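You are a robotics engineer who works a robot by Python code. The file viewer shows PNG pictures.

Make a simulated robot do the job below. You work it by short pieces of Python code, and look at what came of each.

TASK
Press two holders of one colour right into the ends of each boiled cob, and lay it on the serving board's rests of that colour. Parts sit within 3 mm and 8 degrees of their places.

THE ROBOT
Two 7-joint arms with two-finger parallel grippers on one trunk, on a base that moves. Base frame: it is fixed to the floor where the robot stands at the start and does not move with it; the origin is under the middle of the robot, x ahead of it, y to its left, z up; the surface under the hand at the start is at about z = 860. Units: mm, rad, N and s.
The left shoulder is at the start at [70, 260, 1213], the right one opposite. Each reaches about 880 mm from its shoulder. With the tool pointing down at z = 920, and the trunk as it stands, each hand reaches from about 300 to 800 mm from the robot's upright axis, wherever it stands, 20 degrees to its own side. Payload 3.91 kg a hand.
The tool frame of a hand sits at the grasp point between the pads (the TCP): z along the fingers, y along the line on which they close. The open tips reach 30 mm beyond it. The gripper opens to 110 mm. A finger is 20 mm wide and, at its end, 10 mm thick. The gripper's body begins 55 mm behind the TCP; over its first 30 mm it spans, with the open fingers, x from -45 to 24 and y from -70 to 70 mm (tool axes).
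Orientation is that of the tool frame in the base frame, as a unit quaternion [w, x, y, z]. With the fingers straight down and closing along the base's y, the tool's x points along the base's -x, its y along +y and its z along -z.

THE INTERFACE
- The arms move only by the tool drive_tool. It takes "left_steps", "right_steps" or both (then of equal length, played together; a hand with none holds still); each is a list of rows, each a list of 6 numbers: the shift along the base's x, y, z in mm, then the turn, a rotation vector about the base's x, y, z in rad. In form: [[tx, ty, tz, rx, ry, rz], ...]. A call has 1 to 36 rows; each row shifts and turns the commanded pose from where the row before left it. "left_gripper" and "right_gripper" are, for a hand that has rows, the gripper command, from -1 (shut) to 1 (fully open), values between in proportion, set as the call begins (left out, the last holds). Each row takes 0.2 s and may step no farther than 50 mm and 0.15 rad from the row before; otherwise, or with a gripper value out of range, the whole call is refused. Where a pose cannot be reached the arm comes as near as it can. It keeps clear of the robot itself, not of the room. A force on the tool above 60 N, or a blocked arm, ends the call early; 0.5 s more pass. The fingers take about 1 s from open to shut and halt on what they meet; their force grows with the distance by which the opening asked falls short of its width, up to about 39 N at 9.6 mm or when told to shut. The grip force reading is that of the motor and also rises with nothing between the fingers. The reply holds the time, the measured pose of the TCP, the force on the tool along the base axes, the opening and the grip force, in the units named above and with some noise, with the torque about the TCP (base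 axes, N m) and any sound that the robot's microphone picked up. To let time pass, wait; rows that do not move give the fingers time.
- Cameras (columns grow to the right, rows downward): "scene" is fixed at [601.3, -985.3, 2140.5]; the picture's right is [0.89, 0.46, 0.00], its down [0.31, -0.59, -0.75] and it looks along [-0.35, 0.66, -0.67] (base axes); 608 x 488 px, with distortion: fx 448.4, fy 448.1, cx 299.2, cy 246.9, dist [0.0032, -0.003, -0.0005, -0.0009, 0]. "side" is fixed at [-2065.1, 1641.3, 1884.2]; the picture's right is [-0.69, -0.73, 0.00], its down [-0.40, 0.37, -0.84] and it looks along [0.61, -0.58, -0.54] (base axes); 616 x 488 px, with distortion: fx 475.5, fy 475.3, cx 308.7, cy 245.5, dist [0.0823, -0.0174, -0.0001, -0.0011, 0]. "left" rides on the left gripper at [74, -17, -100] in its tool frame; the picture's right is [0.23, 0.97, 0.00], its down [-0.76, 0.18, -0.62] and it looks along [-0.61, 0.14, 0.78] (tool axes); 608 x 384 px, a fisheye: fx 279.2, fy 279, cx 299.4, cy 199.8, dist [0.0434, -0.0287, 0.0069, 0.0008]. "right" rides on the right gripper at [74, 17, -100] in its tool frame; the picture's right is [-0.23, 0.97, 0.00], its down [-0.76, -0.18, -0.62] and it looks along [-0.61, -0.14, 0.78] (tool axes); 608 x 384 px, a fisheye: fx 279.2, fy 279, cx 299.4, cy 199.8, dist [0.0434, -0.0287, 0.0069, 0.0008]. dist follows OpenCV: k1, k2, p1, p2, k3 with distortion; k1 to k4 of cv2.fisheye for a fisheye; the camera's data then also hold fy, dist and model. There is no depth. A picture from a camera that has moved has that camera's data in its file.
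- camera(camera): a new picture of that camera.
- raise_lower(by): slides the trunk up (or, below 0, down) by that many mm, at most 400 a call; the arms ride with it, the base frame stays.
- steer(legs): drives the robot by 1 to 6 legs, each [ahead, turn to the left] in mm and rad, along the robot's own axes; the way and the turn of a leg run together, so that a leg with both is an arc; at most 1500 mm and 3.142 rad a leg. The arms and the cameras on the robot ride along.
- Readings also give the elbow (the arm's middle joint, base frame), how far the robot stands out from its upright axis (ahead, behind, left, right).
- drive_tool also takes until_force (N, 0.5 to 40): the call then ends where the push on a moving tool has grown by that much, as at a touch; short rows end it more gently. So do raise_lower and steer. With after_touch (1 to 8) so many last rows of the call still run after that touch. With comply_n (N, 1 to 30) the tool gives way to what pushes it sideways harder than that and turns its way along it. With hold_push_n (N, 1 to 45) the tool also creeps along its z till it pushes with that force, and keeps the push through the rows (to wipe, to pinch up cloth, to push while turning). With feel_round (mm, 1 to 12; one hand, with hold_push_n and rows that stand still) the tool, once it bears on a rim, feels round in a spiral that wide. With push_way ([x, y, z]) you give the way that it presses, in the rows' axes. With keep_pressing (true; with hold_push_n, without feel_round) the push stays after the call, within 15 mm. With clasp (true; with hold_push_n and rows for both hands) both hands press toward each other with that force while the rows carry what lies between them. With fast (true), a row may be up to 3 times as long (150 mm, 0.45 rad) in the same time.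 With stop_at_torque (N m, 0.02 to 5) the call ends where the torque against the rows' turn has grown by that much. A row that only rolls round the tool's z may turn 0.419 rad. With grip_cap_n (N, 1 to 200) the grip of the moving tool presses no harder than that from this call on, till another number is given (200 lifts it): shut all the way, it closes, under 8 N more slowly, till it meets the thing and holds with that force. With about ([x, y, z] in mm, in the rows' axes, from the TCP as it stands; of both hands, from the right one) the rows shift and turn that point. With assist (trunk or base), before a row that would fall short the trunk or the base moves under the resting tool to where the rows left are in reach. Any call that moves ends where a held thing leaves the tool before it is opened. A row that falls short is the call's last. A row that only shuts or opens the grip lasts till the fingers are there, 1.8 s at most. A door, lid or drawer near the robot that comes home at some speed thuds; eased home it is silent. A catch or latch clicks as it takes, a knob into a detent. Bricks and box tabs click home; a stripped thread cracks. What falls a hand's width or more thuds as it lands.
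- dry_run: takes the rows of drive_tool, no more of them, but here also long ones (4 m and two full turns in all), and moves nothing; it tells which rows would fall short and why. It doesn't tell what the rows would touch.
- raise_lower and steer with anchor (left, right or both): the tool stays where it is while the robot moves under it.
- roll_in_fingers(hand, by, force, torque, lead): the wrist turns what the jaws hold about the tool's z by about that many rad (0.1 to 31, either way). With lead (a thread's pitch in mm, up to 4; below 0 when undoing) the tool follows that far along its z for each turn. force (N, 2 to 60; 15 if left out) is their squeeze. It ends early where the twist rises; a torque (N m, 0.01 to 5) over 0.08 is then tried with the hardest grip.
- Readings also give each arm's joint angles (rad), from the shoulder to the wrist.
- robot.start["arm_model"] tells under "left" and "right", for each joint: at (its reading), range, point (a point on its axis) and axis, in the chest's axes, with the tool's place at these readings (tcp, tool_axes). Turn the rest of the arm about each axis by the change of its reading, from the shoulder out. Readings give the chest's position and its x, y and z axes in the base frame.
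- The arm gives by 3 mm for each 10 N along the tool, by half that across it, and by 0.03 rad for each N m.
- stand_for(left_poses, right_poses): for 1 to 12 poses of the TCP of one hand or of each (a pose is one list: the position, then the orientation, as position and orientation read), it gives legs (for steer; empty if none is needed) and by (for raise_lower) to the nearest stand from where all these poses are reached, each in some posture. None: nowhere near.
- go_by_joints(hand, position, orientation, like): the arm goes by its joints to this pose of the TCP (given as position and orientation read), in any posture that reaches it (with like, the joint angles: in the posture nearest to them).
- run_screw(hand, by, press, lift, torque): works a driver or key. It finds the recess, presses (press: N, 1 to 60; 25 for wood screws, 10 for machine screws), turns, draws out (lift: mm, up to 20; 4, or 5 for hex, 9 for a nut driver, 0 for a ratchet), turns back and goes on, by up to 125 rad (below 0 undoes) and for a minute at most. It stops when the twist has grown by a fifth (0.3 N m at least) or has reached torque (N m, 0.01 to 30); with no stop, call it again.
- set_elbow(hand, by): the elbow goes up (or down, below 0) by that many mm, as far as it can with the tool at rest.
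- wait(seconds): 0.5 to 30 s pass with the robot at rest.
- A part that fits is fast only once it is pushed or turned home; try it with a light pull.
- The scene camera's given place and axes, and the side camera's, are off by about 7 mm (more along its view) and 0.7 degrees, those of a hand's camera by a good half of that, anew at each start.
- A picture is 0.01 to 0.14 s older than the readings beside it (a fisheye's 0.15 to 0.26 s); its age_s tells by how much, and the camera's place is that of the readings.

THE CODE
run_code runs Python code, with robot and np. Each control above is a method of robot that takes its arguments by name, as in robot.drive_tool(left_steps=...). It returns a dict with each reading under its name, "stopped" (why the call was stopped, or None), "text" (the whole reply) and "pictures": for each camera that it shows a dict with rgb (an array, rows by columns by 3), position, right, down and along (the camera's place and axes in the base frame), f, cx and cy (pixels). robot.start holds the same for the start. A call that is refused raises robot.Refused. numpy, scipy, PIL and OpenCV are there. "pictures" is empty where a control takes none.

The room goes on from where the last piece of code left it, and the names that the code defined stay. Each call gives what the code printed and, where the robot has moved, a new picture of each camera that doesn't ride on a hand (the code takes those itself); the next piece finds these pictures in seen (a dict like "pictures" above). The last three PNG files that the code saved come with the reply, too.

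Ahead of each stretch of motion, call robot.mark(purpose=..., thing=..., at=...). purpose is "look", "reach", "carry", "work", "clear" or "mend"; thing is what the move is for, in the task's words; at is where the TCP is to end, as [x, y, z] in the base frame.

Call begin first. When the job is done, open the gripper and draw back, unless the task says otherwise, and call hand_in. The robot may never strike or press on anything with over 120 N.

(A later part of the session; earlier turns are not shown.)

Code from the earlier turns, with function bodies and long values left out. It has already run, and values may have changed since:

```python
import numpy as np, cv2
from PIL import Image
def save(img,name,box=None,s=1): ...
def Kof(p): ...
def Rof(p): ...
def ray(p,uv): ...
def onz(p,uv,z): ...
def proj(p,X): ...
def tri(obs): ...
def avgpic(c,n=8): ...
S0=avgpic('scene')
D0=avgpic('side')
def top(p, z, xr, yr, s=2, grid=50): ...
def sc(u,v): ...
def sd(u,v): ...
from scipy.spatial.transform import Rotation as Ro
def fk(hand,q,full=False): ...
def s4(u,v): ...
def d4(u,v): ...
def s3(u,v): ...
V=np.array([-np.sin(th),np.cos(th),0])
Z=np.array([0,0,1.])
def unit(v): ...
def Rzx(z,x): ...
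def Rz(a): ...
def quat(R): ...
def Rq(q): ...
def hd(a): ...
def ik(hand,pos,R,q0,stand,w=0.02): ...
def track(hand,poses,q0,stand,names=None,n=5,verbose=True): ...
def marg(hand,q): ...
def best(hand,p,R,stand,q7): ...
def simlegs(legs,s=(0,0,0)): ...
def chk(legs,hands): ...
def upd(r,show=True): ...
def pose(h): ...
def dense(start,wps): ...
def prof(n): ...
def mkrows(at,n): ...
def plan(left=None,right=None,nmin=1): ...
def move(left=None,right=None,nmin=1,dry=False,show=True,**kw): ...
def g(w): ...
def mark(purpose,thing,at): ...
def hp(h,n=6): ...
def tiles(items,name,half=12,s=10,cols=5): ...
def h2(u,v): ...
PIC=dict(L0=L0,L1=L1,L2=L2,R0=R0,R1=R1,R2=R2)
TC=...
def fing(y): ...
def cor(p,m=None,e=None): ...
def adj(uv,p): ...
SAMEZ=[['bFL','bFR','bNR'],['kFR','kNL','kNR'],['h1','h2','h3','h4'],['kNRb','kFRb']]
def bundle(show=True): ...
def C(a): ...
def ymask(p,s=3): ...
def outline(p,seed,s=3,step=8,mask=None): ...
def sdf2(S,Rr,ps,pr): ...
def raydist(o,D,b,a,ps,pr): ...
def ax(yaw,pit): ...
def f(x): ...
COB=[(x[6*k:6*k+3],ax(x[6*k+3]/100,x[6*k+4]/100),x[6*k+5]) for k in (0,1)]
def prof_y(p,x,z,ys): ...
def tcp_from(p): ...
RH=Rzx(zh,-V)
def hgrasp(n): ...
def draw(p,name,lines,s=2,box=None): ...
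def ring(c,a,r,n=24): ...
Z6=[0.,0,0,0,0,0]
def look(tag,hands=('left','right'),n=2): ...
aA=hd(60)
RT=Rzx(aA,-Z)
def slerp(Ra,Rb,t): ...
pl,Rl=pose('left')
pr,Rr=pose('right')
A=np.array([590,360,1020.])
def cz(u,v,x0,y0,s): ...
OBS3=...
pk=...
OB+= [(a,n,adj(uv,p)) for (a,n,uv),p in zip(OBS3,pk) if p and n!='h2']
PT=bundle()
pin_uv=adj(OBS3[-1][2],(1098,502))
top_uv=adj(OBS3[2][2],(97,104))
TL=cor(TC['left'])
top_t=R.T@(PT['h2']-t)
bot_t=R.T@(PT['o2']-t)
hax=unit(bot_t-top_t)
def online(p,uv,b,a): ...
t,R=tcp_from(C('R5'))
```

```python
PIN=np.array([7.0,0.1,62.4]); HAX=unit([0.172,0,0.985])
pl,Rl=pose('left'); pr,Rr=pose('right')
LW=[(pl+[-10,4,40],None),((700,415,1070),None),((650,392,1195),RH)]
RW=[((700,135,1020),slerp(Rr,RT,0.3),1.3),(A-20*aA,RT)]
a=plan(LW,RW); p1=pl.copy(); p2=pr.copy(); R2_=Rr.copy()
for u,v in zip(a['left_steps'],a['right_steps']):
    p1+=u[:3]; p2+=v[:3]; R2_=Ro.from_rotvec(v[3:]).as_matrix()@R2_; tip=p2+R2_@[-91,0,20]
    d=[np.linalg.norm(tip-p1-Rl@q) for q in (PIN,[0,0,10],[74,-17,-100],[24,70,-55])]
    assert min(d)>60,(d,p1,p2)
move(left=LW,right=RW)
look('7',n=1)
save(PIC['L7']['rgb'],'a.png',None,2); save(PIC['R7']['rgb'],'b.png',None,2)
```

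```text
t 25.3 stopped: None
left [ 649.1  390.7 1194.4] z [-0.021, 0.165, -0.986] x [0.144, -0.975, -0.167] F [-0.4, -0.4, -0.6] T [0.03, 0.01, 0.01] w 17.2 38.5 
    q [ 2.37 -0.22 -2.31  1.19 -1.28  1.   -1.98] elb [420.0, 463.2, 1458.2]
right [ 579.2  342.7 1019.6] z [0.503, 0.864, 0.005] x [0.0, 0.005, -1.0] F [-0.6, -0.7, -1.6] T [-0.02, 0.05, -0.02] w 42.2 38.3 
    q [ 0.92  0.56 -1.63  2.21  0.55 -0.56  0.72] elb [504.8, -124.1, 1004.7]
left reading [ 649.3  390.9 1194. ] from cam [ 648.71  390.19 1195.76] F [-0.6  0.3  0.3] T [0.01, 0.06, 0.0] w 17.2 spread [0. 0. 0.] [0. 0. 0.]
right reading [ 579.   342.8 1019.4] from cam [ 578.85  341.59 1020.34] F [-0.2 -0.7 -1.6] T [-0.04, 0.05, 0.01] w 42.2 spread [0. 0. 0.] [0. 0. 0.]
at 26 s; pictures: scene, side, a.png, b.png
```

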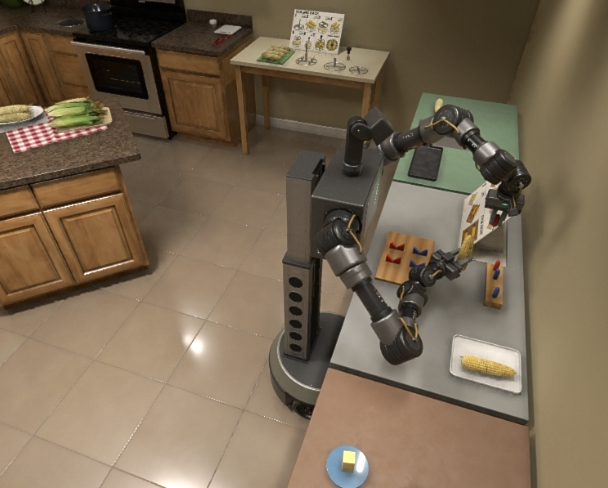

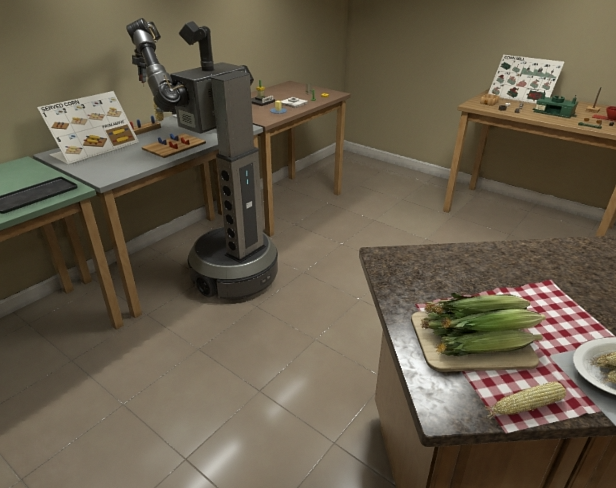

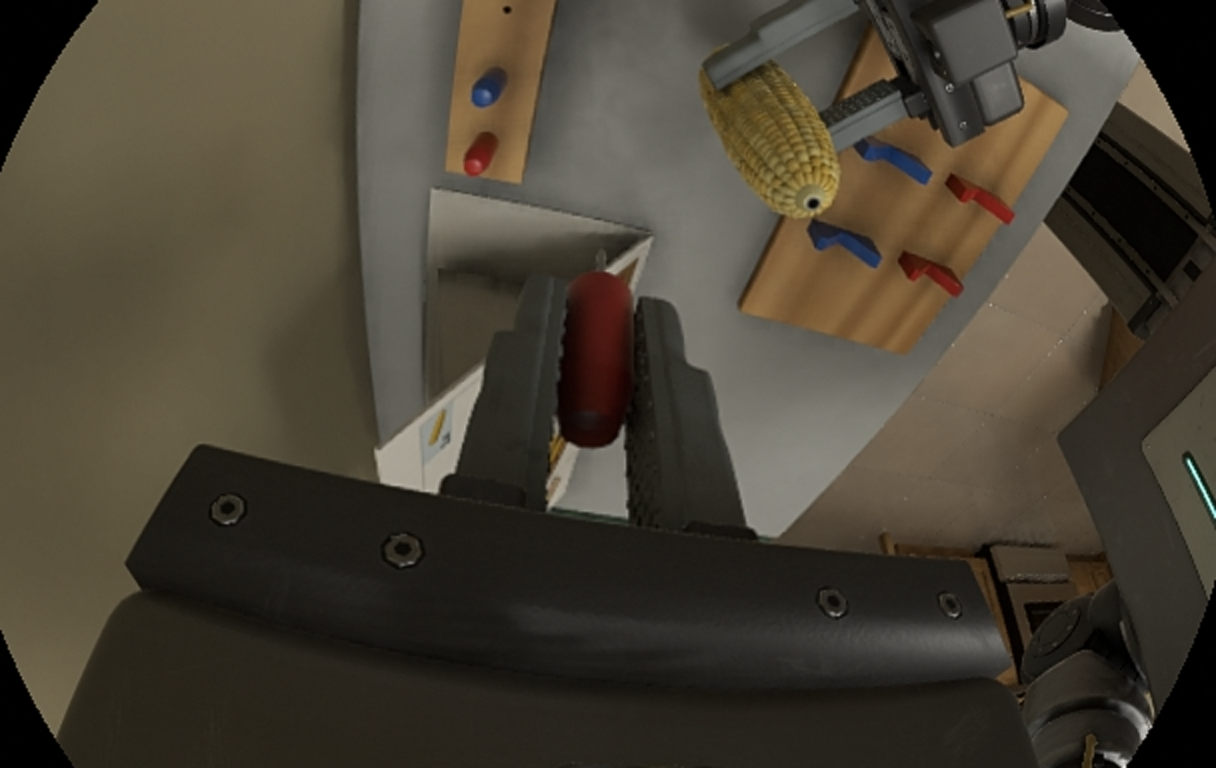

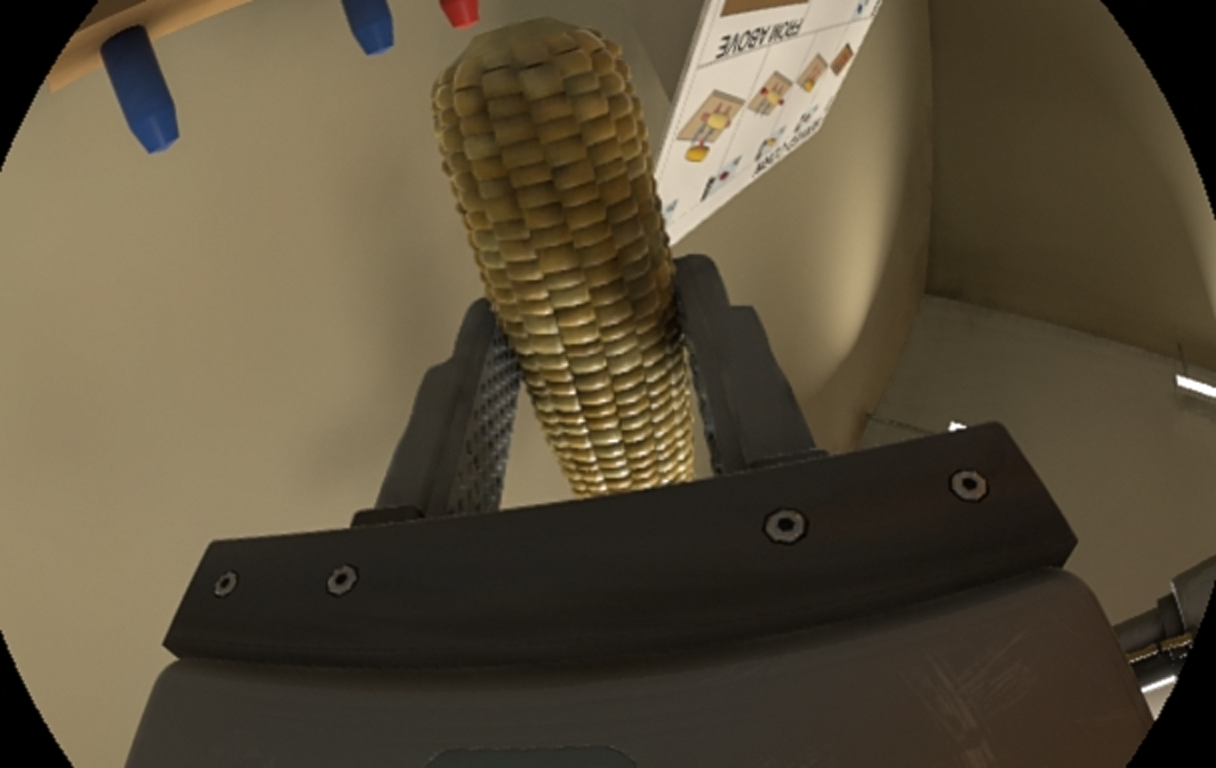

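```python
def dark(p,uv,r=5.5):
    im=p['rgb'].astype(float).mean(2); uv=np.array(uv,float)
    Y,X=np.mgrid[:im.shape[0],:im.shape[1]]
    m=np.hypot(X-uv[0],Y-uv[1])<r; b=cv2.GaussianBlur(im,(0,0),1.2); i=np.argmin(np.where(m,b,1e9)); uv=np.array([X.ravel()[i],Y.ravel()[i]],float)
    for k in range(4):
        m=np.hypot(X-uv[0],Y-uv[1])<r; lo=im[m].min(); hi=np.percentile(im[m],75)
        w=np.clip((lo+0.7*(hi-lo)-im)/(0.4*(hi-lo)),0,1)*m
        uv=np.array([(w*X).sum(),(w*Y).sum()])/w.sum()
    return uv,np.sqrt(w.sum()/np.pi)
def fused(a):
    p=PIC[a]; t,R=tcp_from(cor(p)); t=(t+p['tp']+[0.3,0,0.9])/2; R=slerp(R,p['tR'],0.5); return t,R
def camat(h,t,R):
    T=cor(TC[h]); Q=Rof(T)@R.T
    return dict(T,position=t+R@T['position'],right=Q[0],down=Q[1],along=Q[2])
def CF(a): return dict(camat(PIC[a]['hand'],*fused(a)),rgb=PIC[a]['rgb'])
uv7,rad=dark(PIC['L7'],h2(813,203)); t,R=fused('R7'); tipK=t+R@[-91.4,0.3,19.3]
H=onz(CF('L7'),uv7,tipK[2]); print(uv7,rad,'kin',tipK,'ray',H,'dia',2*rad/279*np.linalg.norm(H-CF('L7')['position']))
tl,Rl=fused('L7'); d=H+[0,0,8]-(tl+Rl@PIN); pl=pose('left')[0]; print(d)
assert np.linalg.norm(H-tipK)<6
mark('carry','red holder',pl+d)
move(left=[(pl+d*[0.7,0.7,0.3],None),(pl+d,None)],nmin=5)
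look('8',hands=('left',),n=1)
tl,Rl=fused('L8')
draw(CF('L8'),'a.png',[np.array([tl+Rl@PIN-Z*k for k in (0,4,8,12)])],8,(250,60,350,160));
```

```text
[406.15 101.38] 2.566680358609105 kin [ 588.51  358.53 1111.81] ray [ 586.53  360.   1111.81] dia 3.6539743813671817
[-62.25 -34.02 -12.82]
t 27.3 stopped: None
left [ 588.4  356.  1182.6] z [-0.021, 0.167, -0.986] x [0.137, -0.976, -0.168] F [0.2, -0.1, -0.1] T [-0.02, -0.02, 0.01] w 17.2 38.9 
    q [ 2.41 -0.13 -2.09  1.49 -1.23  0.87 -1.68] elb [408.6, 489.5, 1473.5]
right [ 579.1  342.7 1019.7] z [0.499, 0.867, 0.005] x [-0.0, 0.006, -1.0] F [-0.8, -0.3, -3.2] T [-0.05, 0.07, 0.0] w 42.2 38.1 
    q [ 0.92  0.56 -1.64  2.21  0.55 -0.57  0.72] elb [505.9, -123.6, 1008.4]
left reading [ 588.4  356.  1182.7] from cam [ 588.13  357.75 1183.14] F [-0.2 -0.2  0.4] T [0.03, 0.0, 0.02] w 17.2 spread [0. 0. 0.] [0. 0. 0.]
at 28 s; pictures: scene, side, a.png
```

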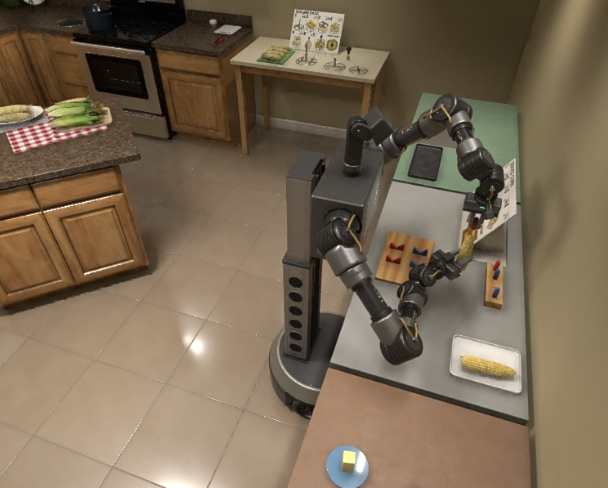

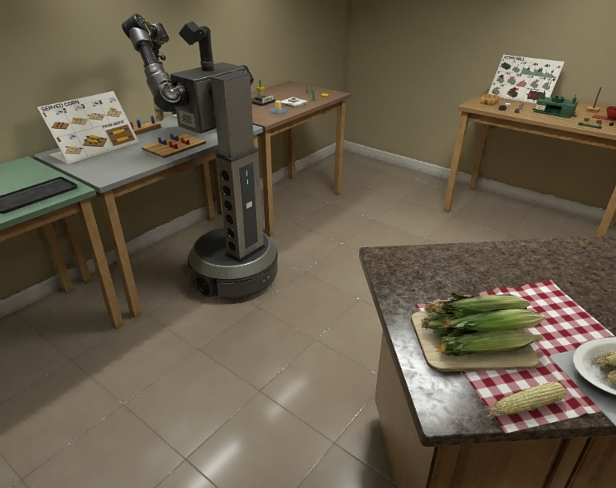

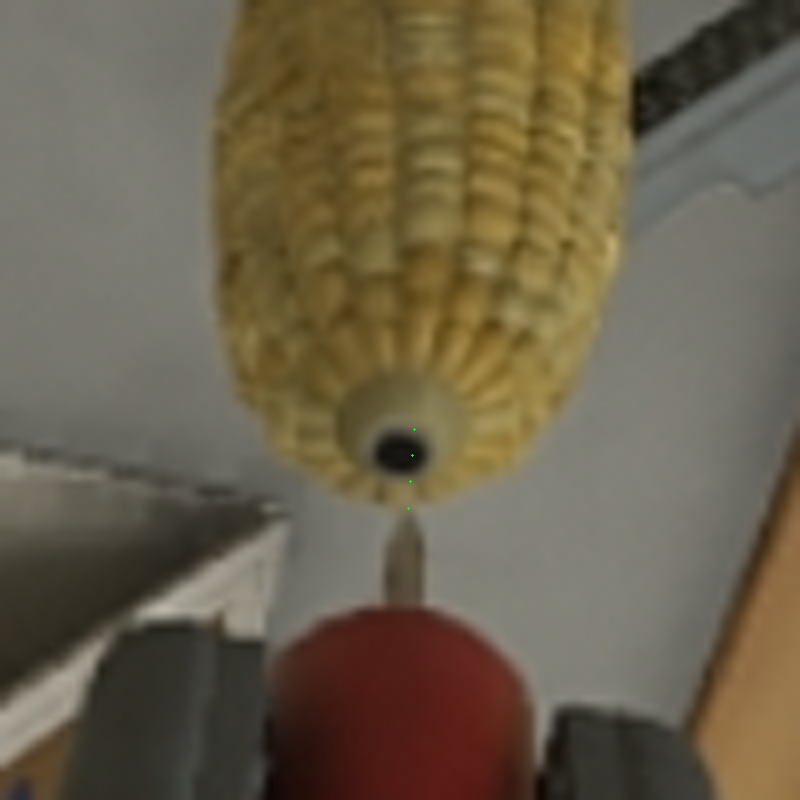

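```python
uv8,rad=dark(PIC['L8'],cz(400,453,250,60,8))
for f_ in (CF,C):
    print(tri([(f_('L7'),uv7),(f_('L8'),uv8)]))
print(tri([(camat('left',PIC[a]['tp'],PIC[a]['tR']),uv) for a,uv in [('L7',uv7),('L8',uv8)]]))
print('pin',tl+Rl@PIN)
OBS4=[(a,n,proj(CF(a),PT[n])) for a in ['L7','L8'] for n in ['o2','h3','h4','kNL','card','bFL','bNR']]+[('R7',n,proj(CF('R7'),PT[n])) for n in ['h1','h3','h4']]
tiles([(PIC[a],uv,'%d %s %s'%(i,a,n)) for i,(a,n,uv) in enumerate(OBS4)],'a.png',half=10,s=10,cols=7)
save(PIC['L8']['rgb'],'b.png',None,2)
```

```text
(array([ 589.7 ,  358.03, 1117.44]), [0.15131223720800208, 0.1513122372082853])
(array([ 589.96,  357.32, 1119.45]), [0.08391671216669036, 0.0839167121666057])
(array([ 589.14,  358.74, 1114.53]), [0.3844352134454947, 0.3844352134456513])
pin [ 587.95  360.36 1120.68]
at 28 s; pictures: a.png, b.png
```

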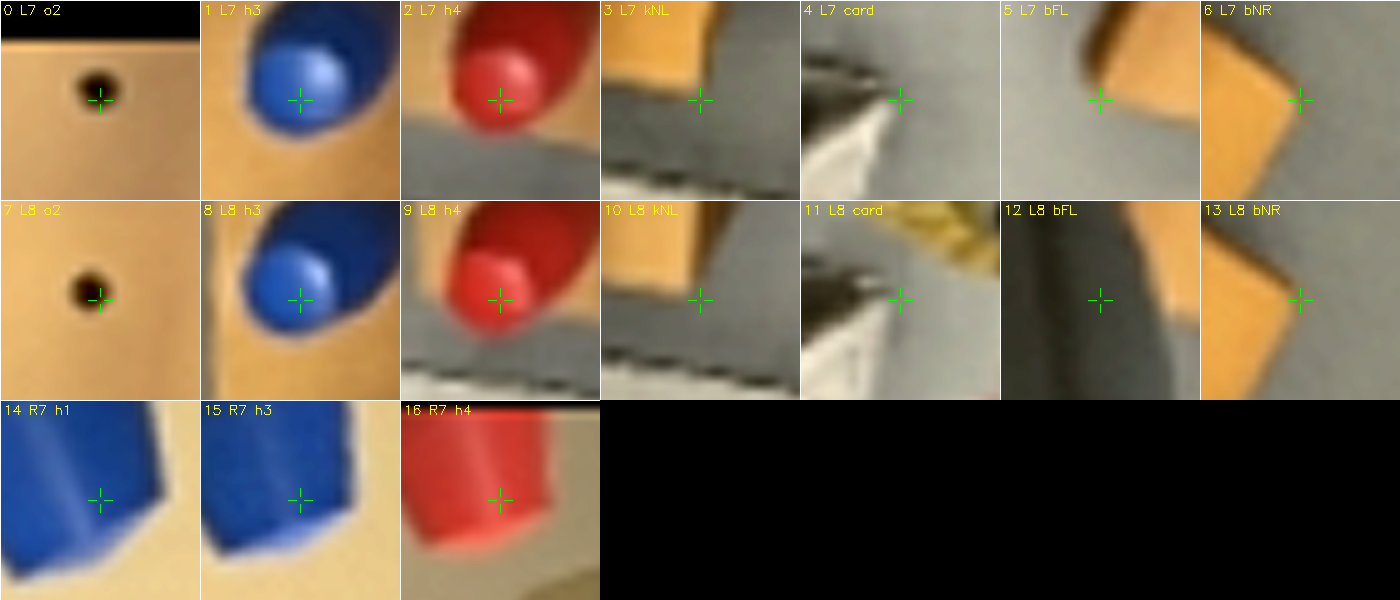

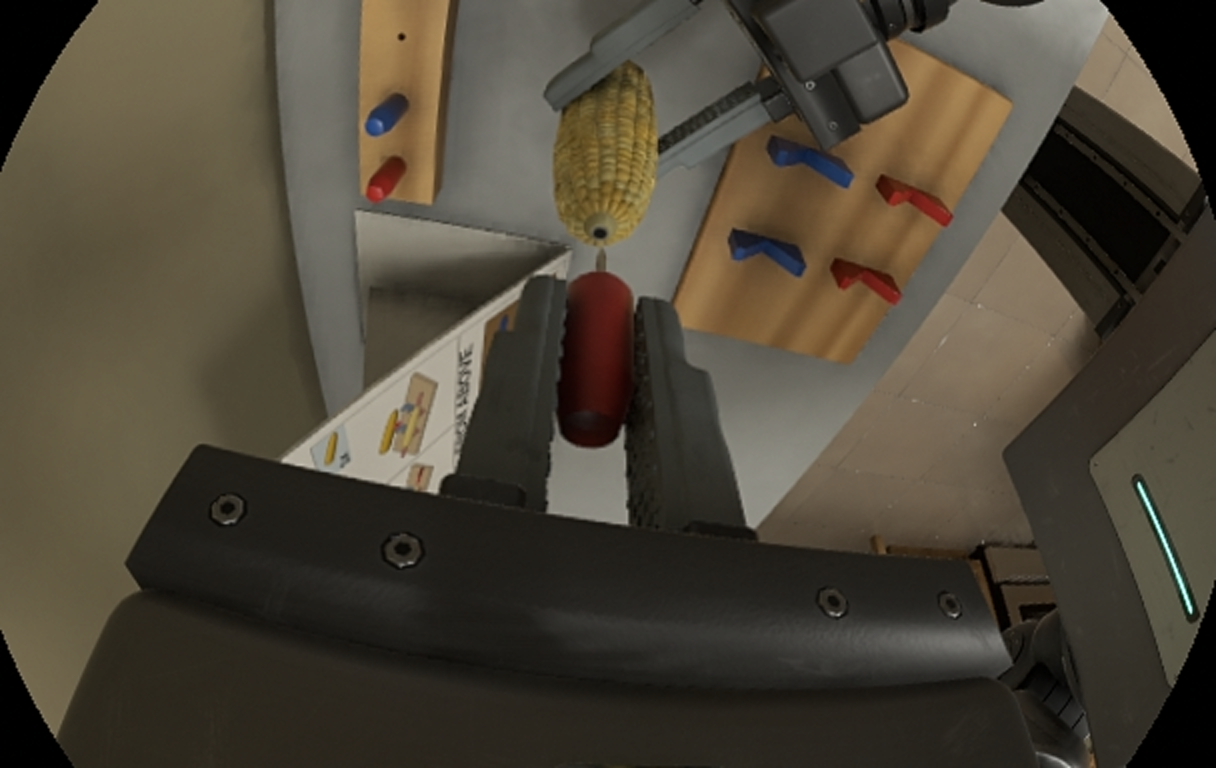

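```python
pk=[(98,89),(297,91),(496,89),(698,93),(896,94),(1098,93),(1299,95),(90,292),(288,291),(490,294),(688,294),(892,295),None,(1297,292),(90,537),(288,531),(489,527)]
OB+= [(a,n,adj(uv,p)) for (a,n,uv),p in zip(OBS4,pk) if p]
OB+= [('L7','tip1',uv7),('L8','tip1',uv8)]
# use the mean of camera pose and tool reading as each picture's prior
def nominal(a):
    p=PIC[a]
    if 'raw' in p: return
    p['raw']={k:p[k] for k in ['position','right','down','along']}
    T=TC[p['hand']]; R=slerp(Rof(p).T@Rof(T),p['tR'],0.5); Q=Rof(T)@R.T
    p['position']=(p['position']+p['tp']+[0.3,0,0.9]+p['tR']@T['position'])/2; p['right'],p['down'],p['along']=Q
for a in PIC: nominal(a)
def fused(a): nominal(a); return tcp_from(C(a))
PT=bundle()
tl,Rl=fused('L8'); print('pin',tl+Rl@PIN,'hole',PT['tip1'])
t,R=fused('R7'); print('hole in right tool',R.T@(PT['tip1']-t))
save(S0['rgb'],'a.png',(500,340,530,385),20)
print(onz(S0,sc(610,985),885)-onz(S0,sc(170,888),885))
```

```text
left cam in tool [ 73.6  -16.01 -97.87] rot deg [-0.38 -0.01 -0.1 ]
right cam in tool [ 69.46  16.73 -98.61] rot deg [-0.07  0.38 -0.13]
sd [0.24 0.45 0.54] [0.09 0.08 0.07] [0.25 0.44 0.5 ] [0.13 0.09 0.05] nu [-0.23  1.   -0.57  0.17 -1.46] 2.3104278595474637
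rms px 0.18986811127166972 max 0.5360268589971326 fingers [-0.12 -0.18 -0.35  0.08  0.25 -0.44 -0.4   0.66 -0.29  0.17  0.82  0.22 -0.07  0.07 -0.06 -0.64  0.64  0.6  -0.26 -0.22 -0.08 -0.71 -0.62 -0.09  0.06  0.55
 -0.15  0.46  0.49 -0.69]
L0 [ 0.51 -0.01  0.91] [-0.63 -1.25  0.98]
L1 [-0.56 -0.32 -0.62] [-1.07  0.65  1.72]
L2 [ 0.5  -0.58 -0.19] [-0.75 -0.5  -2.18]
L3 [-0.39  1.06  0.18] [ 0.62  0.17 -0.21]
L5 [ 0.52 -0.11  0.34] [-0.16 -0.37  0.21]
L6 [-0.51 -0.48 -0.08] [ 0.45  0.57 -0.78]
L7 [-0.06  0.1   0.02] [0.41 0.23 0.51]
L8 [-0.65  0.19 -0.18] [-0.21  0.74  0.33]
R0 [ 0.17 -0.    0.12] [ 0.29 -0.32 -0.37]
R1 [-0.09  0.09  0.02] [ 0.37  0.01 -0.2 ]
R2 [ 0.6  -0.51 -0.03] [-0.32 -0.65 -1.18]
R3 [-0.46 -0.28  0.71] [0.12 0.26 0.88]
R5 [ 0.57 -0.05 -0.25] [-0.26 -0.37 -0.44]
R6 [ 0.03  0.16 -0.31] [-0.06  0.16  0.15]
R7 [-0.17  0.72 -0.64] [-0.6   0.51  0.64]
bFL [454.05 562.92 875.35]
bFR [500.29 269.38 875.36]
bNR [304.81 239.72 875.35]
c1 [684.5   89.19 885.97]
c2 [690.49   2.96 885.8 ]
card [559.69 526.75 866.19]
h1 [735.48 337.53 935.7 ]
h2 [727.87 386.82 935.73]
h3 [720.76 436.59 935.77]
h4 [713.36 486.28 935.7 ]
kFR [769.71 312.56 889.74]
kFRb [769.25 311.79 860.89]
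kNL [679.18 511.17 889.73]
kNR [710.13 303.09 889.75]
kNRb [710.17 302.94 860.9 ]
o2 [728.13 387.03 889.76]
rib0 [685.39  33.17 871.05]
tip1 [ 588.75  358.66 1116.42]
pin [ 587.15  360.51 1120.5 ] hole [ 588.75  358.66 1116.42]
hole in right tool [-96.75  -0.39  18.88]
[166.34  35.7    0.  ]
at 28 s; pictures: a.png
```

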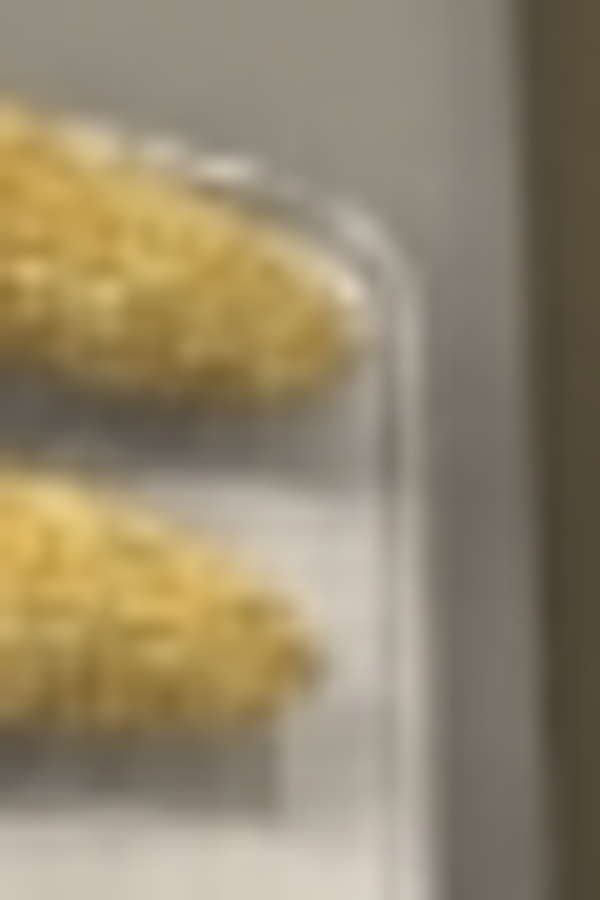

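```python
TL=cor(TC['left']); TR=cor(TC['right'])
t,R=fused('L5'); top_t=R.T@(PT['h2']-t); bot_t=R.T@(PT['o2']-t); hax=unit(bot_t-top_t)
PIN,ln=online(TL,pin_uv,bot_t,hax); print(top_t,bot_t,PIN,ln)
tl,Rl=fused('L8'); d=PT['tip1']-(tl+Rl@PIN); print(d)
pl=pose('left')[0]
mark('work','red holder',pl+d-[0,0,25])
def row(v): return [float(v[0]),float(v[1]),float(v[2]),0.,0.,0.]
r=upd(robot.drive_tool(left_steps=[row([d[0],d[1],d[2]+2.5]),row([0,0,-2]),row([0,0,-2]),row([0,0,-1.5])],until_force=3))
look('9',n=1)
save(PIC['L9']['rgb'],'a.png',(250,70,350,170),8)
```

```text
[-4.39  0.84 -8.35] [ 3.25  1.   36.99] [ 7.24  0.08 61.72] 25.045564452168843
[ 1.53 -1.51 -4.72]
t 29.0 stopped: None
left [ 587.9  354.8 1174.9] z [-0.021, 0.167, -0.986] x [0.137, -0.976, -0.168] F [-0.7, -0.6, -0.3] T [0.02, 0.01, 0.0] w 17.2 39.0 
    q [ 2.4  -0.14 -2.09  1.5  -1.22  0.85 -1.67] elb [409.2, 487.2, 1475.8]
right [ 579.1  342.7 1019.6] z [0.501, 0.865, 0.003] x [-0.0, 0.003, -1.0] F [-0.3, 0.0, -1.2] T [-0.02, 0.02, -0.02] w 42.2 38.8 
    q [ 0.92  0.56 -1.64  2.21  0.55 -0.57  0.72] elb [505.9, -123.6, 1008.4]
left reading [ 587.9  354.9 1175. ] from cam [ 588.86  355.18 1175.93] F [-0.1  0.4  0.6] T [-0.01, -0.01, -0.01] w 17.2 spread [0. 0. 0.] [0. 0. 0.]
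right reading [ 579.1  342.7 1019.6] from cam [ 578.95  341.52 1020.51] F [-0.5  0.8 -2.4] T [-0.03, 0.03, -0.01] w 42.2 spread [0. 0. 0.] [0. 0. 0.]
at 30 s; pictures: scene, side, a.png
```

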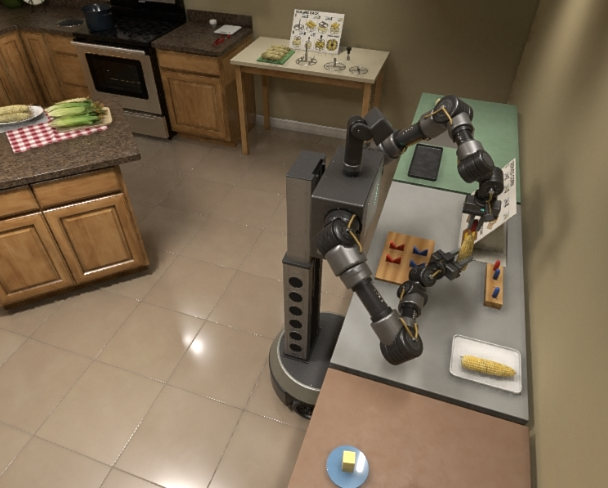

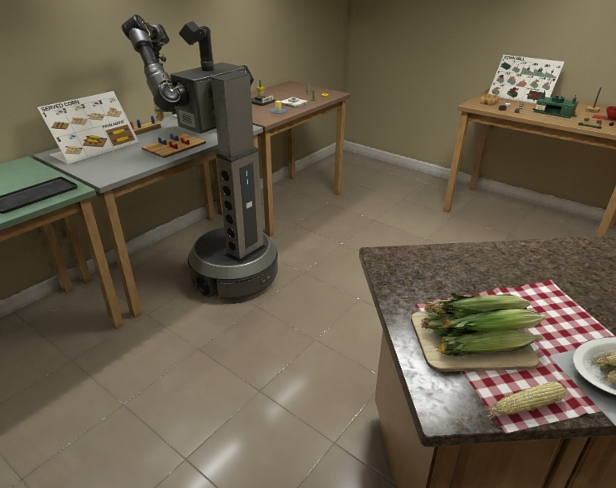

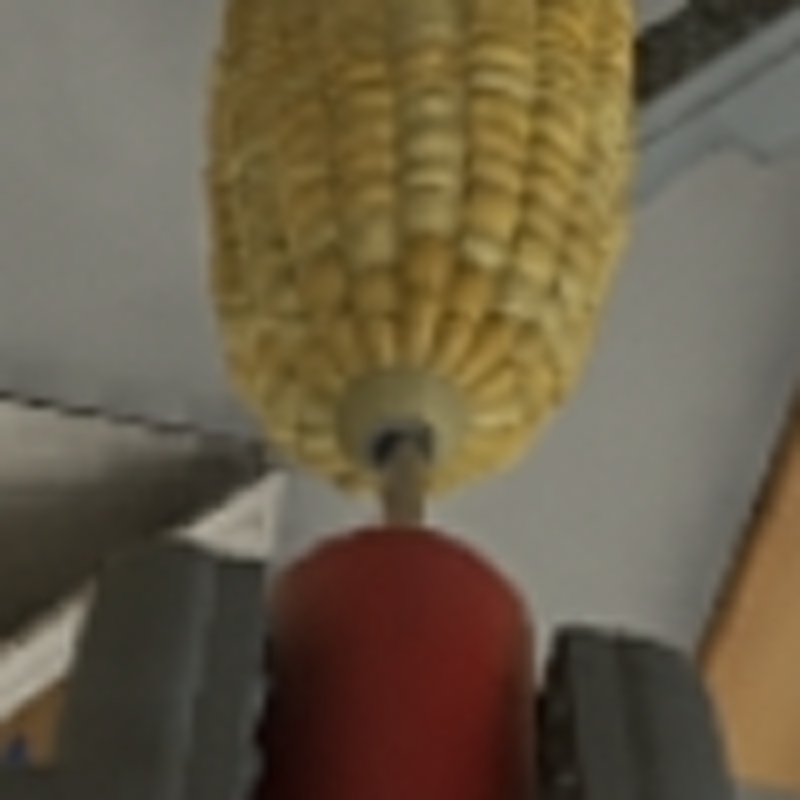

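```python
r=upd(robot.drive_tool(left_steps=[row([0,0,-2])]*6,until_force=8))
print([l for l in r['text'].split('\n') if not l.startswith(('left_','right_','chest','trunk','robot','stands'))])
look('10',n=1)
save(PIC['L10']['rgb'],'a.png',(250,70,350,170),8)
```

```text
t 31.0 stopped: None
left [ 588.7  355.2 1164.9] z [-0.02, 0.168, -0.986] x [0.137, -0.976, -0.169] F [0.8, 0.5, 5.5] T [0.16, 0.0, 0.01] w 17.2 39.5 
    q [ 2.38 -0.13 -2.09  1.52 -1.22  0.83 -1.65] elb [413.5, 491.1, 1469.3]
right [ 578.7  342.8 1017.7] z [0.503, 0.864, 0.004] x [-0.004, 0.006, -1.0] F [-0.6, -1.3, -7.2] T [-0.02, 0.01, 0.0] w 42.2 38.2 
    q [ 0.92  0.56 -1.64  2.21  0.55 -0.56  0.72] elb [505.6, -124.5, 1006.1]
['t: 31.0', "left joints allow a turn about the tool's z of: [1.571, -4.712]"]
left reading [ 589.3  355.1 1162.3] from cam [ 587.39  355.25 1164.66] F [-0.1  1.8  3.5] T [0.07, -0.01, -0.05] w 17.2 spread [0. 0. 0.] [0. 0. 0.]
right reading [ 578.8  342.1 1019.8] from cam [ 578.76  341.29 1020.24] F [-0.7 -1.5 -5.5] T [0.04, 0.03, 0.01] w 42.2 spread [0. 0. 0.] [0. 0. 0.]
at 32 s; pictures: scene, side, a.png
```

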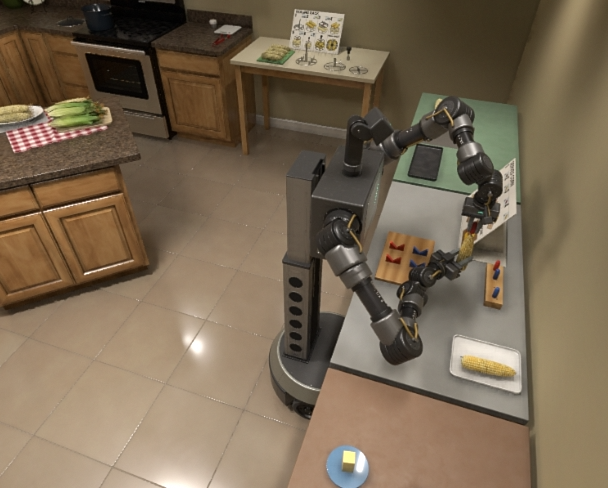

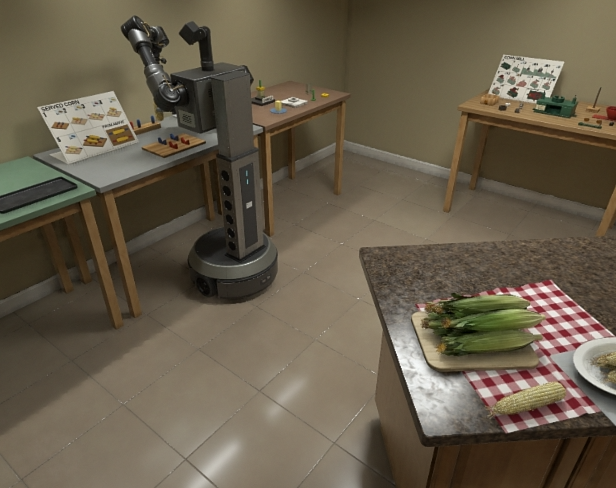

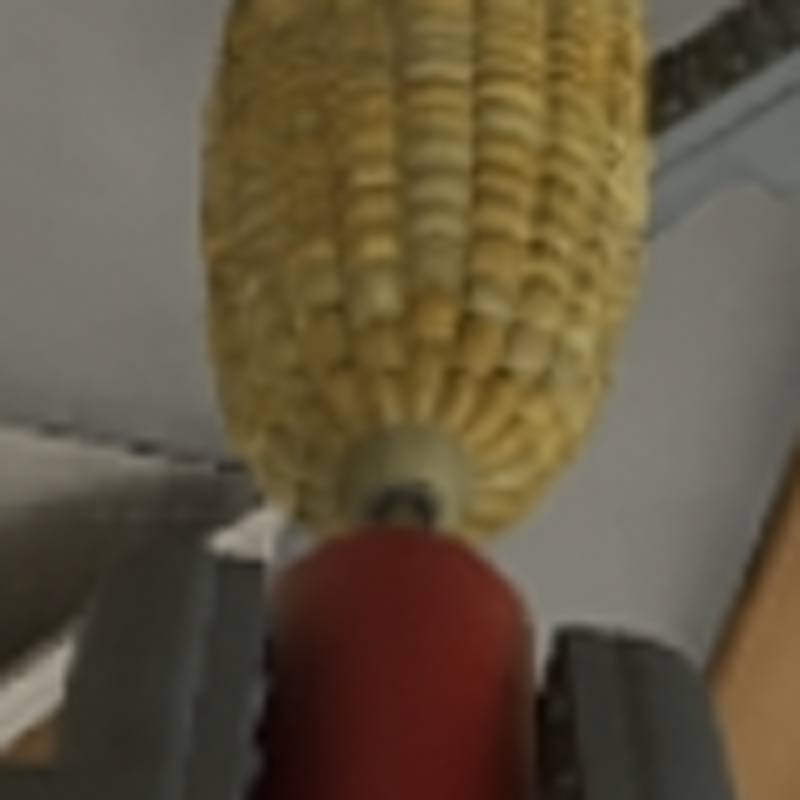

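```python
def extra(r): print([l for l in r['text'].split('\n') if not l.startswith(('left_','right_','chest','trunk','robot','stands'))])
r=upd(robot.drive_tool(left_steps=[row([0,0,-2])]*6+[row([0,0,-1.5])]*6,until_force=16)); extra(r)
look('11',n=1)
bot=PIN-25*hax
Image.fromarray(np.hstack([draw(dict(TL,rgb=PIC[a]['rgb']),None,[np.array([bot+hax*k for k in range(0,26,5)])],6,(260,80,340,230)) for a in ['L9','L10','L11']])).save('a.png')
save(np.hstack([PIC[a]['rgb'][:260,190:400] for a in ['R9','R11']]),'b.png',None,3)
```

```text
t 34.5 stopped: None
left [ 588.9  354.9 1148. ] z [-0.02, 0.168, -0.986] x [0.138, -0.976, -0.169] F [-0.2, 3.4, 16.2] T [0.24, 0.07, -0.01] w 17.2 38.9 
    q [ 2.34 -0.13 -2.08  1.54 -1.2   0.79 -1.61] elb [423.5, 490.8, 1461.7]
right [ 578.8  341.5 1016.5] z [0.502, 0.865, -0.003] x [-0.006, -0.0, -1.0] F [0.9, -3.5, -19.1] T [-0.1, 0.18, -0.03] w 42.2 38.3 
    q [ 0.92  0.57 -1.64  2.2   0.55 -0.56  0.72] elb [506.9, -123.9, 1005.3]
['t: 34.5', "left joints allow a turn about the tool's z of: [1.571, -4.712]", 'heard: snap']
left reading [ 588.9  354.8 1148. ] from cam [ 588.92  356.09 1149.08] F [-0.1  3.6 15.5] T [0.2, 0.07, -0.01] w 17.2 spread [0. 0. 0.] [0. 0. 0.]
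right reading [ 578.8  341.3 1016.5] from cam [ 578.06  341.12 1017.15] F [  0.4  -2.7 -18.9] T [-0.07, 0.18, -0.01] w 42.2 spread [0. 0. 0.] [0. 0. 0.]
at 35 s; pictures: scene, side, a.png, b.png
```

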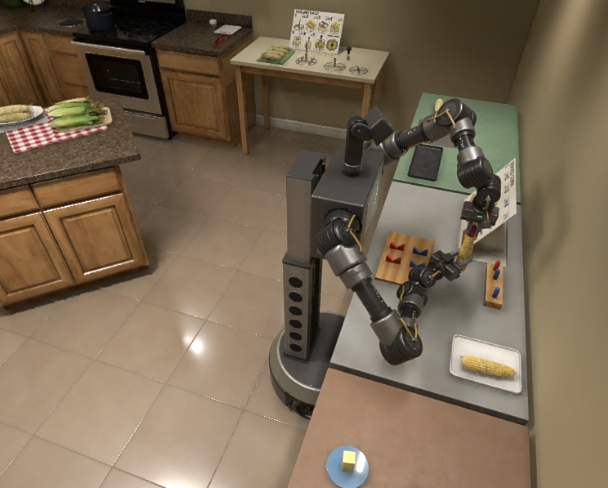

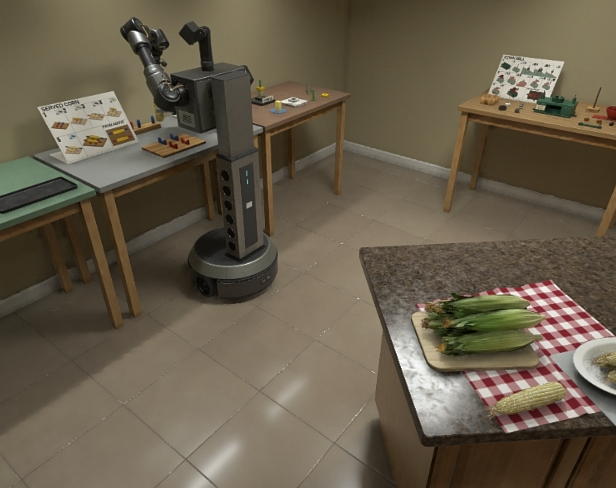

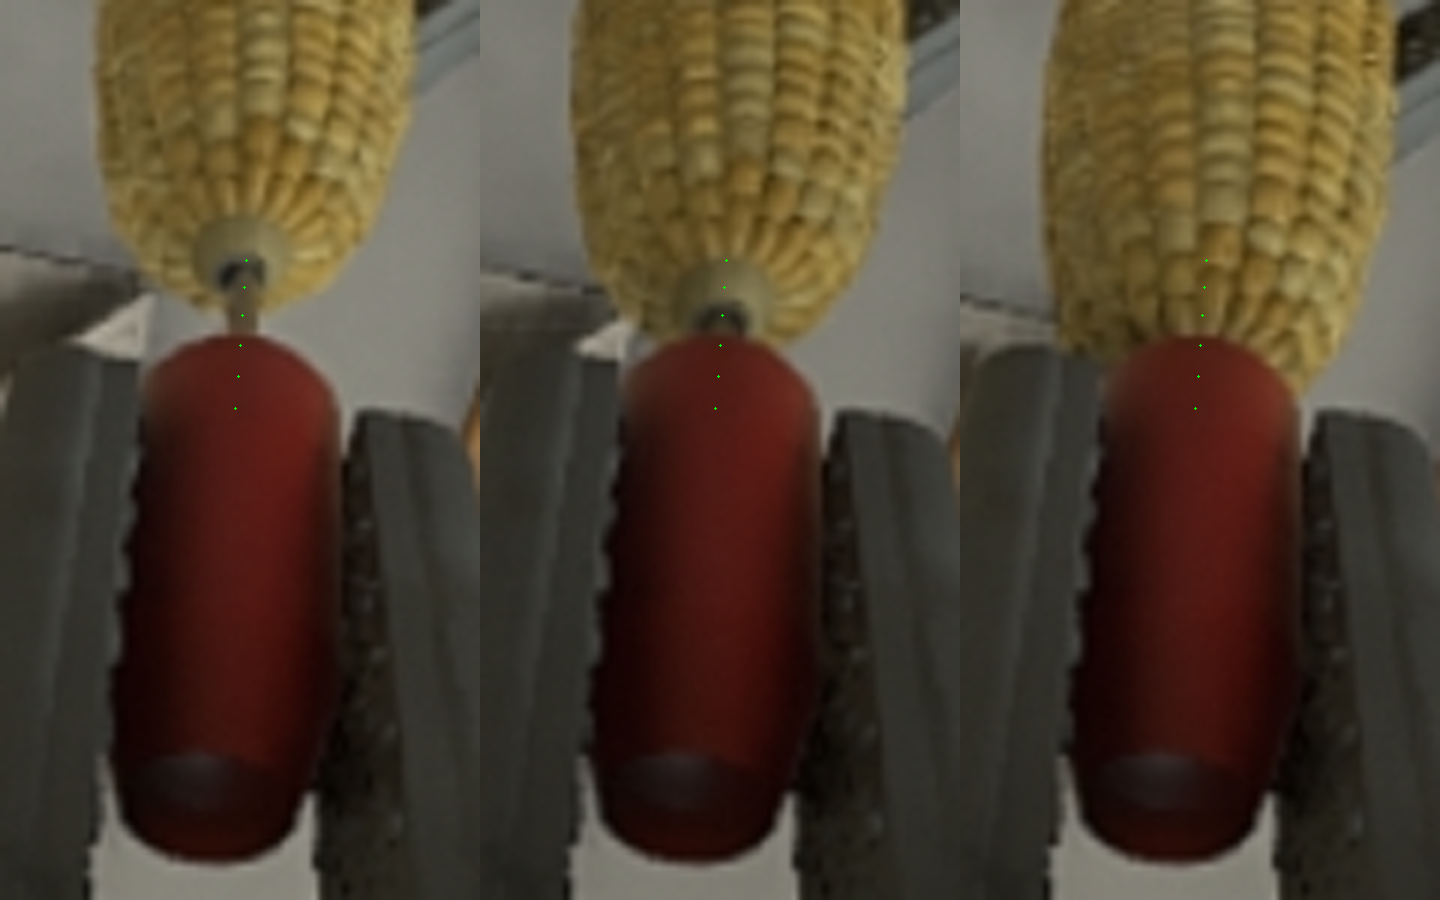

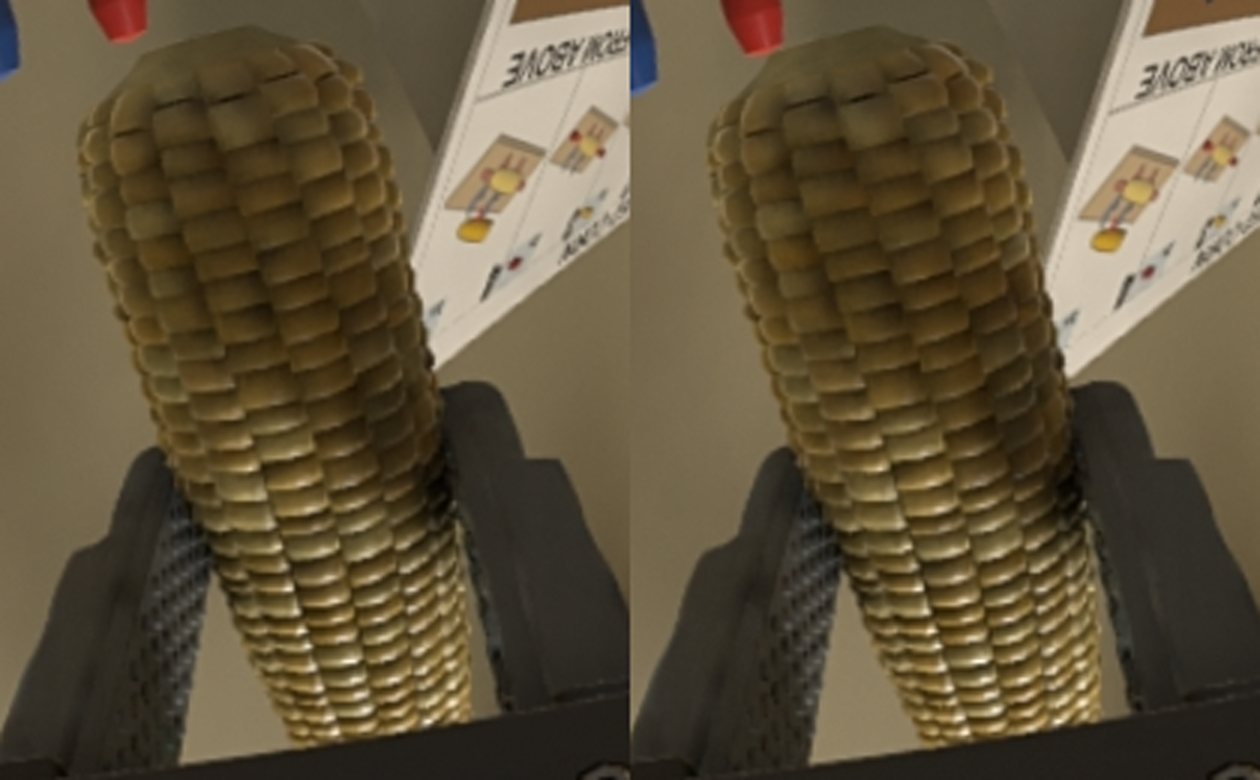

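```python
mark('work','red holder',pose('left')[0]+[0,0,6])
r=upd(robot.drive_tool(left_steps=[row([0,0,4]),row([0,0,3]),row([0,0,2]),Z6,Z6,Z6])); extra(r)
p=hp('left',2)
Image.fromarray(np.hstack([draw(dict(TL,rgb=q['rgb']),None,[np.array([bot+hax*k for k in range(0,26,5)])],6,(260,80,340,230)) for q in [PIC['L11'],p]])).save('a.png')
```

```text
t 36.3 stopped: None
left [ 588.3  355.6 1152. ] z [-0.019, 0.17, -0.985] x [0.137, -0.976, -0.171] F [-0.1, 1.6, 1.5] T [0.17, -0.08, 0.0] w 17.2 38.4 
    q [ 2.35 -0.13 -2.08  1.54 -1.21  0.79 -1.62] elb [422.1, 493.7, 1463.5]
right [ 578.5  341.  1020. ] z [0.501, 0.865, 0.007] x [0.001, 0.007, -1.0] F [-1.4, -2.2, -4.6] T [-0.02, -0.01, -0.05] w 42.2 38.1 
    q [ 0.92  0.56 -1.63  2.21  0.55 -0.56  0.72] elb [507.6, -120.3, 1006.0]
['t: 36.3', "left joints allow a turn about the tool's z of: [1.571, -4.712]"]
at 36 s; pictures: scene, side, a.png
```

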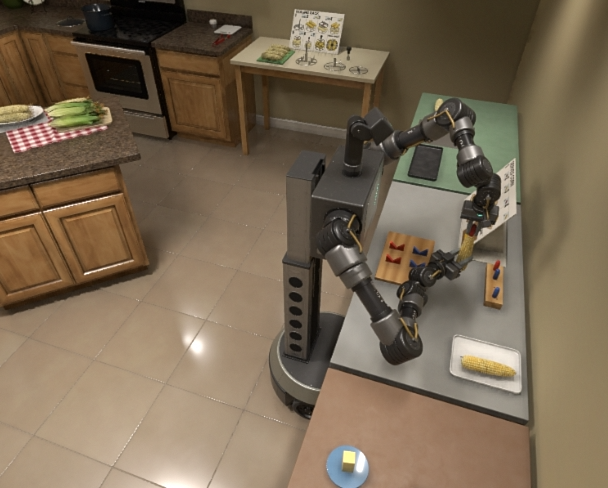

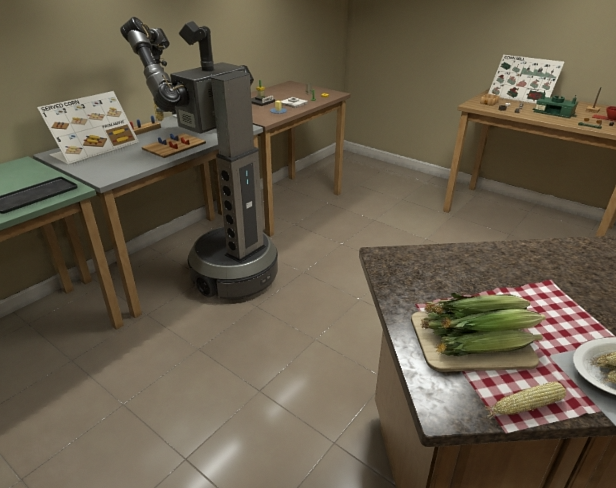

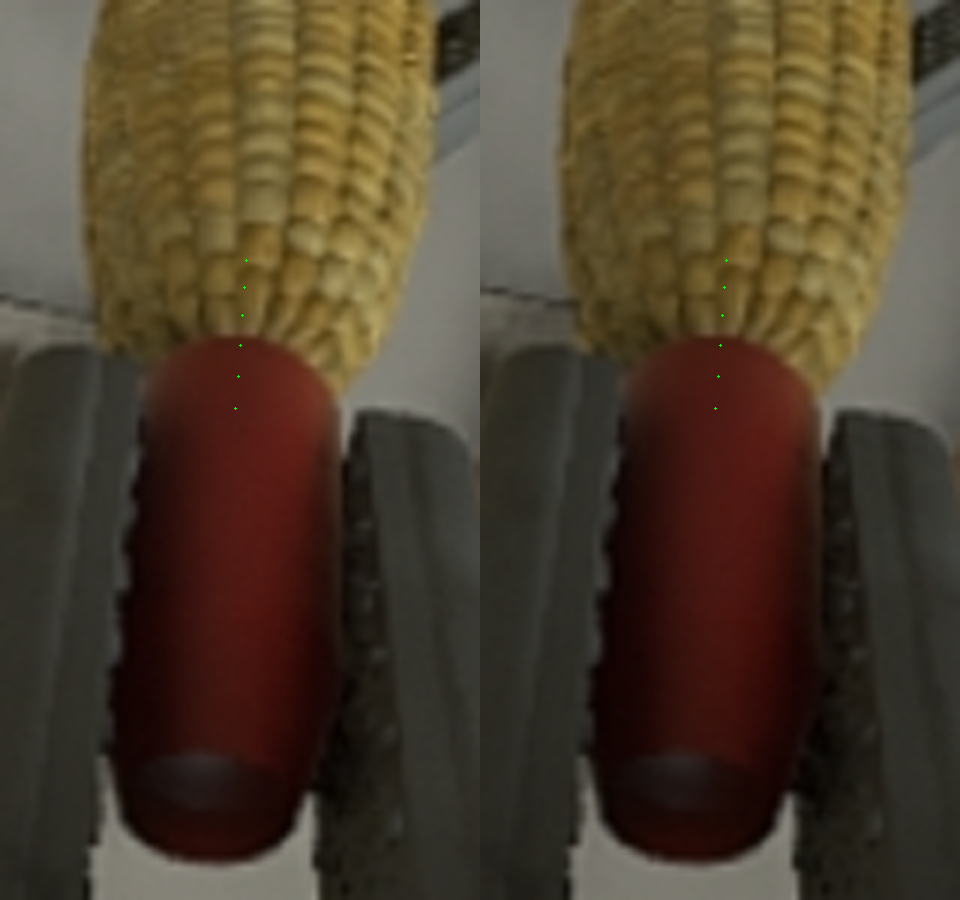

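```python
r=upd(robot.drive_tool(left_steps=[row([0,0,2]),row([0,0,2]),Z6,Z6,Z6])); extra(r)
p=hp('left',2)
Image.fromarray(np.hstack([draw(dict(TL,rgb=q['rgb']),None,[np.array([bot+hax*k for k in range(0,26,5)])],6,(260,80,340,230)) for q in [PIC['L11'],p]])).save('a.png')
print('card top corner',tri([(C('L7'),h2(375,450)),(S0,s4(665,295)),(D0,sd(617,73))]))
d=ray(C('L7'),h2(375,450)); o=C('L7')['position']; X=o+d*(PT['card']@V-o@V)/(d@V); print(X,PT['card']@V,PT['h4']@V)
```

```text
t 37.4 stopped: None
left [ 588.   355.3 1153. ] z [-0.02, 0.168, -0.986] x [0.137, -0.976, -0.169] F [1.1, 0.7, -3.9] T [0.1, -0.03, 0.0] w 17.2 38.8 
    q [ 2.35 -0.13 -2.08  1.53 -1.21  0.8  -1.62] elb [418.9, 493.0, 1462.0]
right [ 577.4  341.1 1020.9] z [0.501, 0.865, 0.007] x [0.001, 0.007, -1.0] F [0.0, -1.3, 2.3] T [0.06, -0.05, 0.04] w 42.2 37.7 
    q [ 0.92  0.56 -1.63  2.21  0.56 -0.56  0.72] elb [507.6, -120.3, 1006.0]
['t: 37.4', "left joints allow a turn about the tool's z of: [1.571, -4.712]"]
card top corner (array([ 703.56,  542.41, 1132.95]), [6.017785937583055, 6.315926028971344, 1.7199680449301373])
[ 710.06  548.68 1125.98] 440.4343292800869 378.20717321566923
at 37 s; pictures: scene, side, a.png
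```

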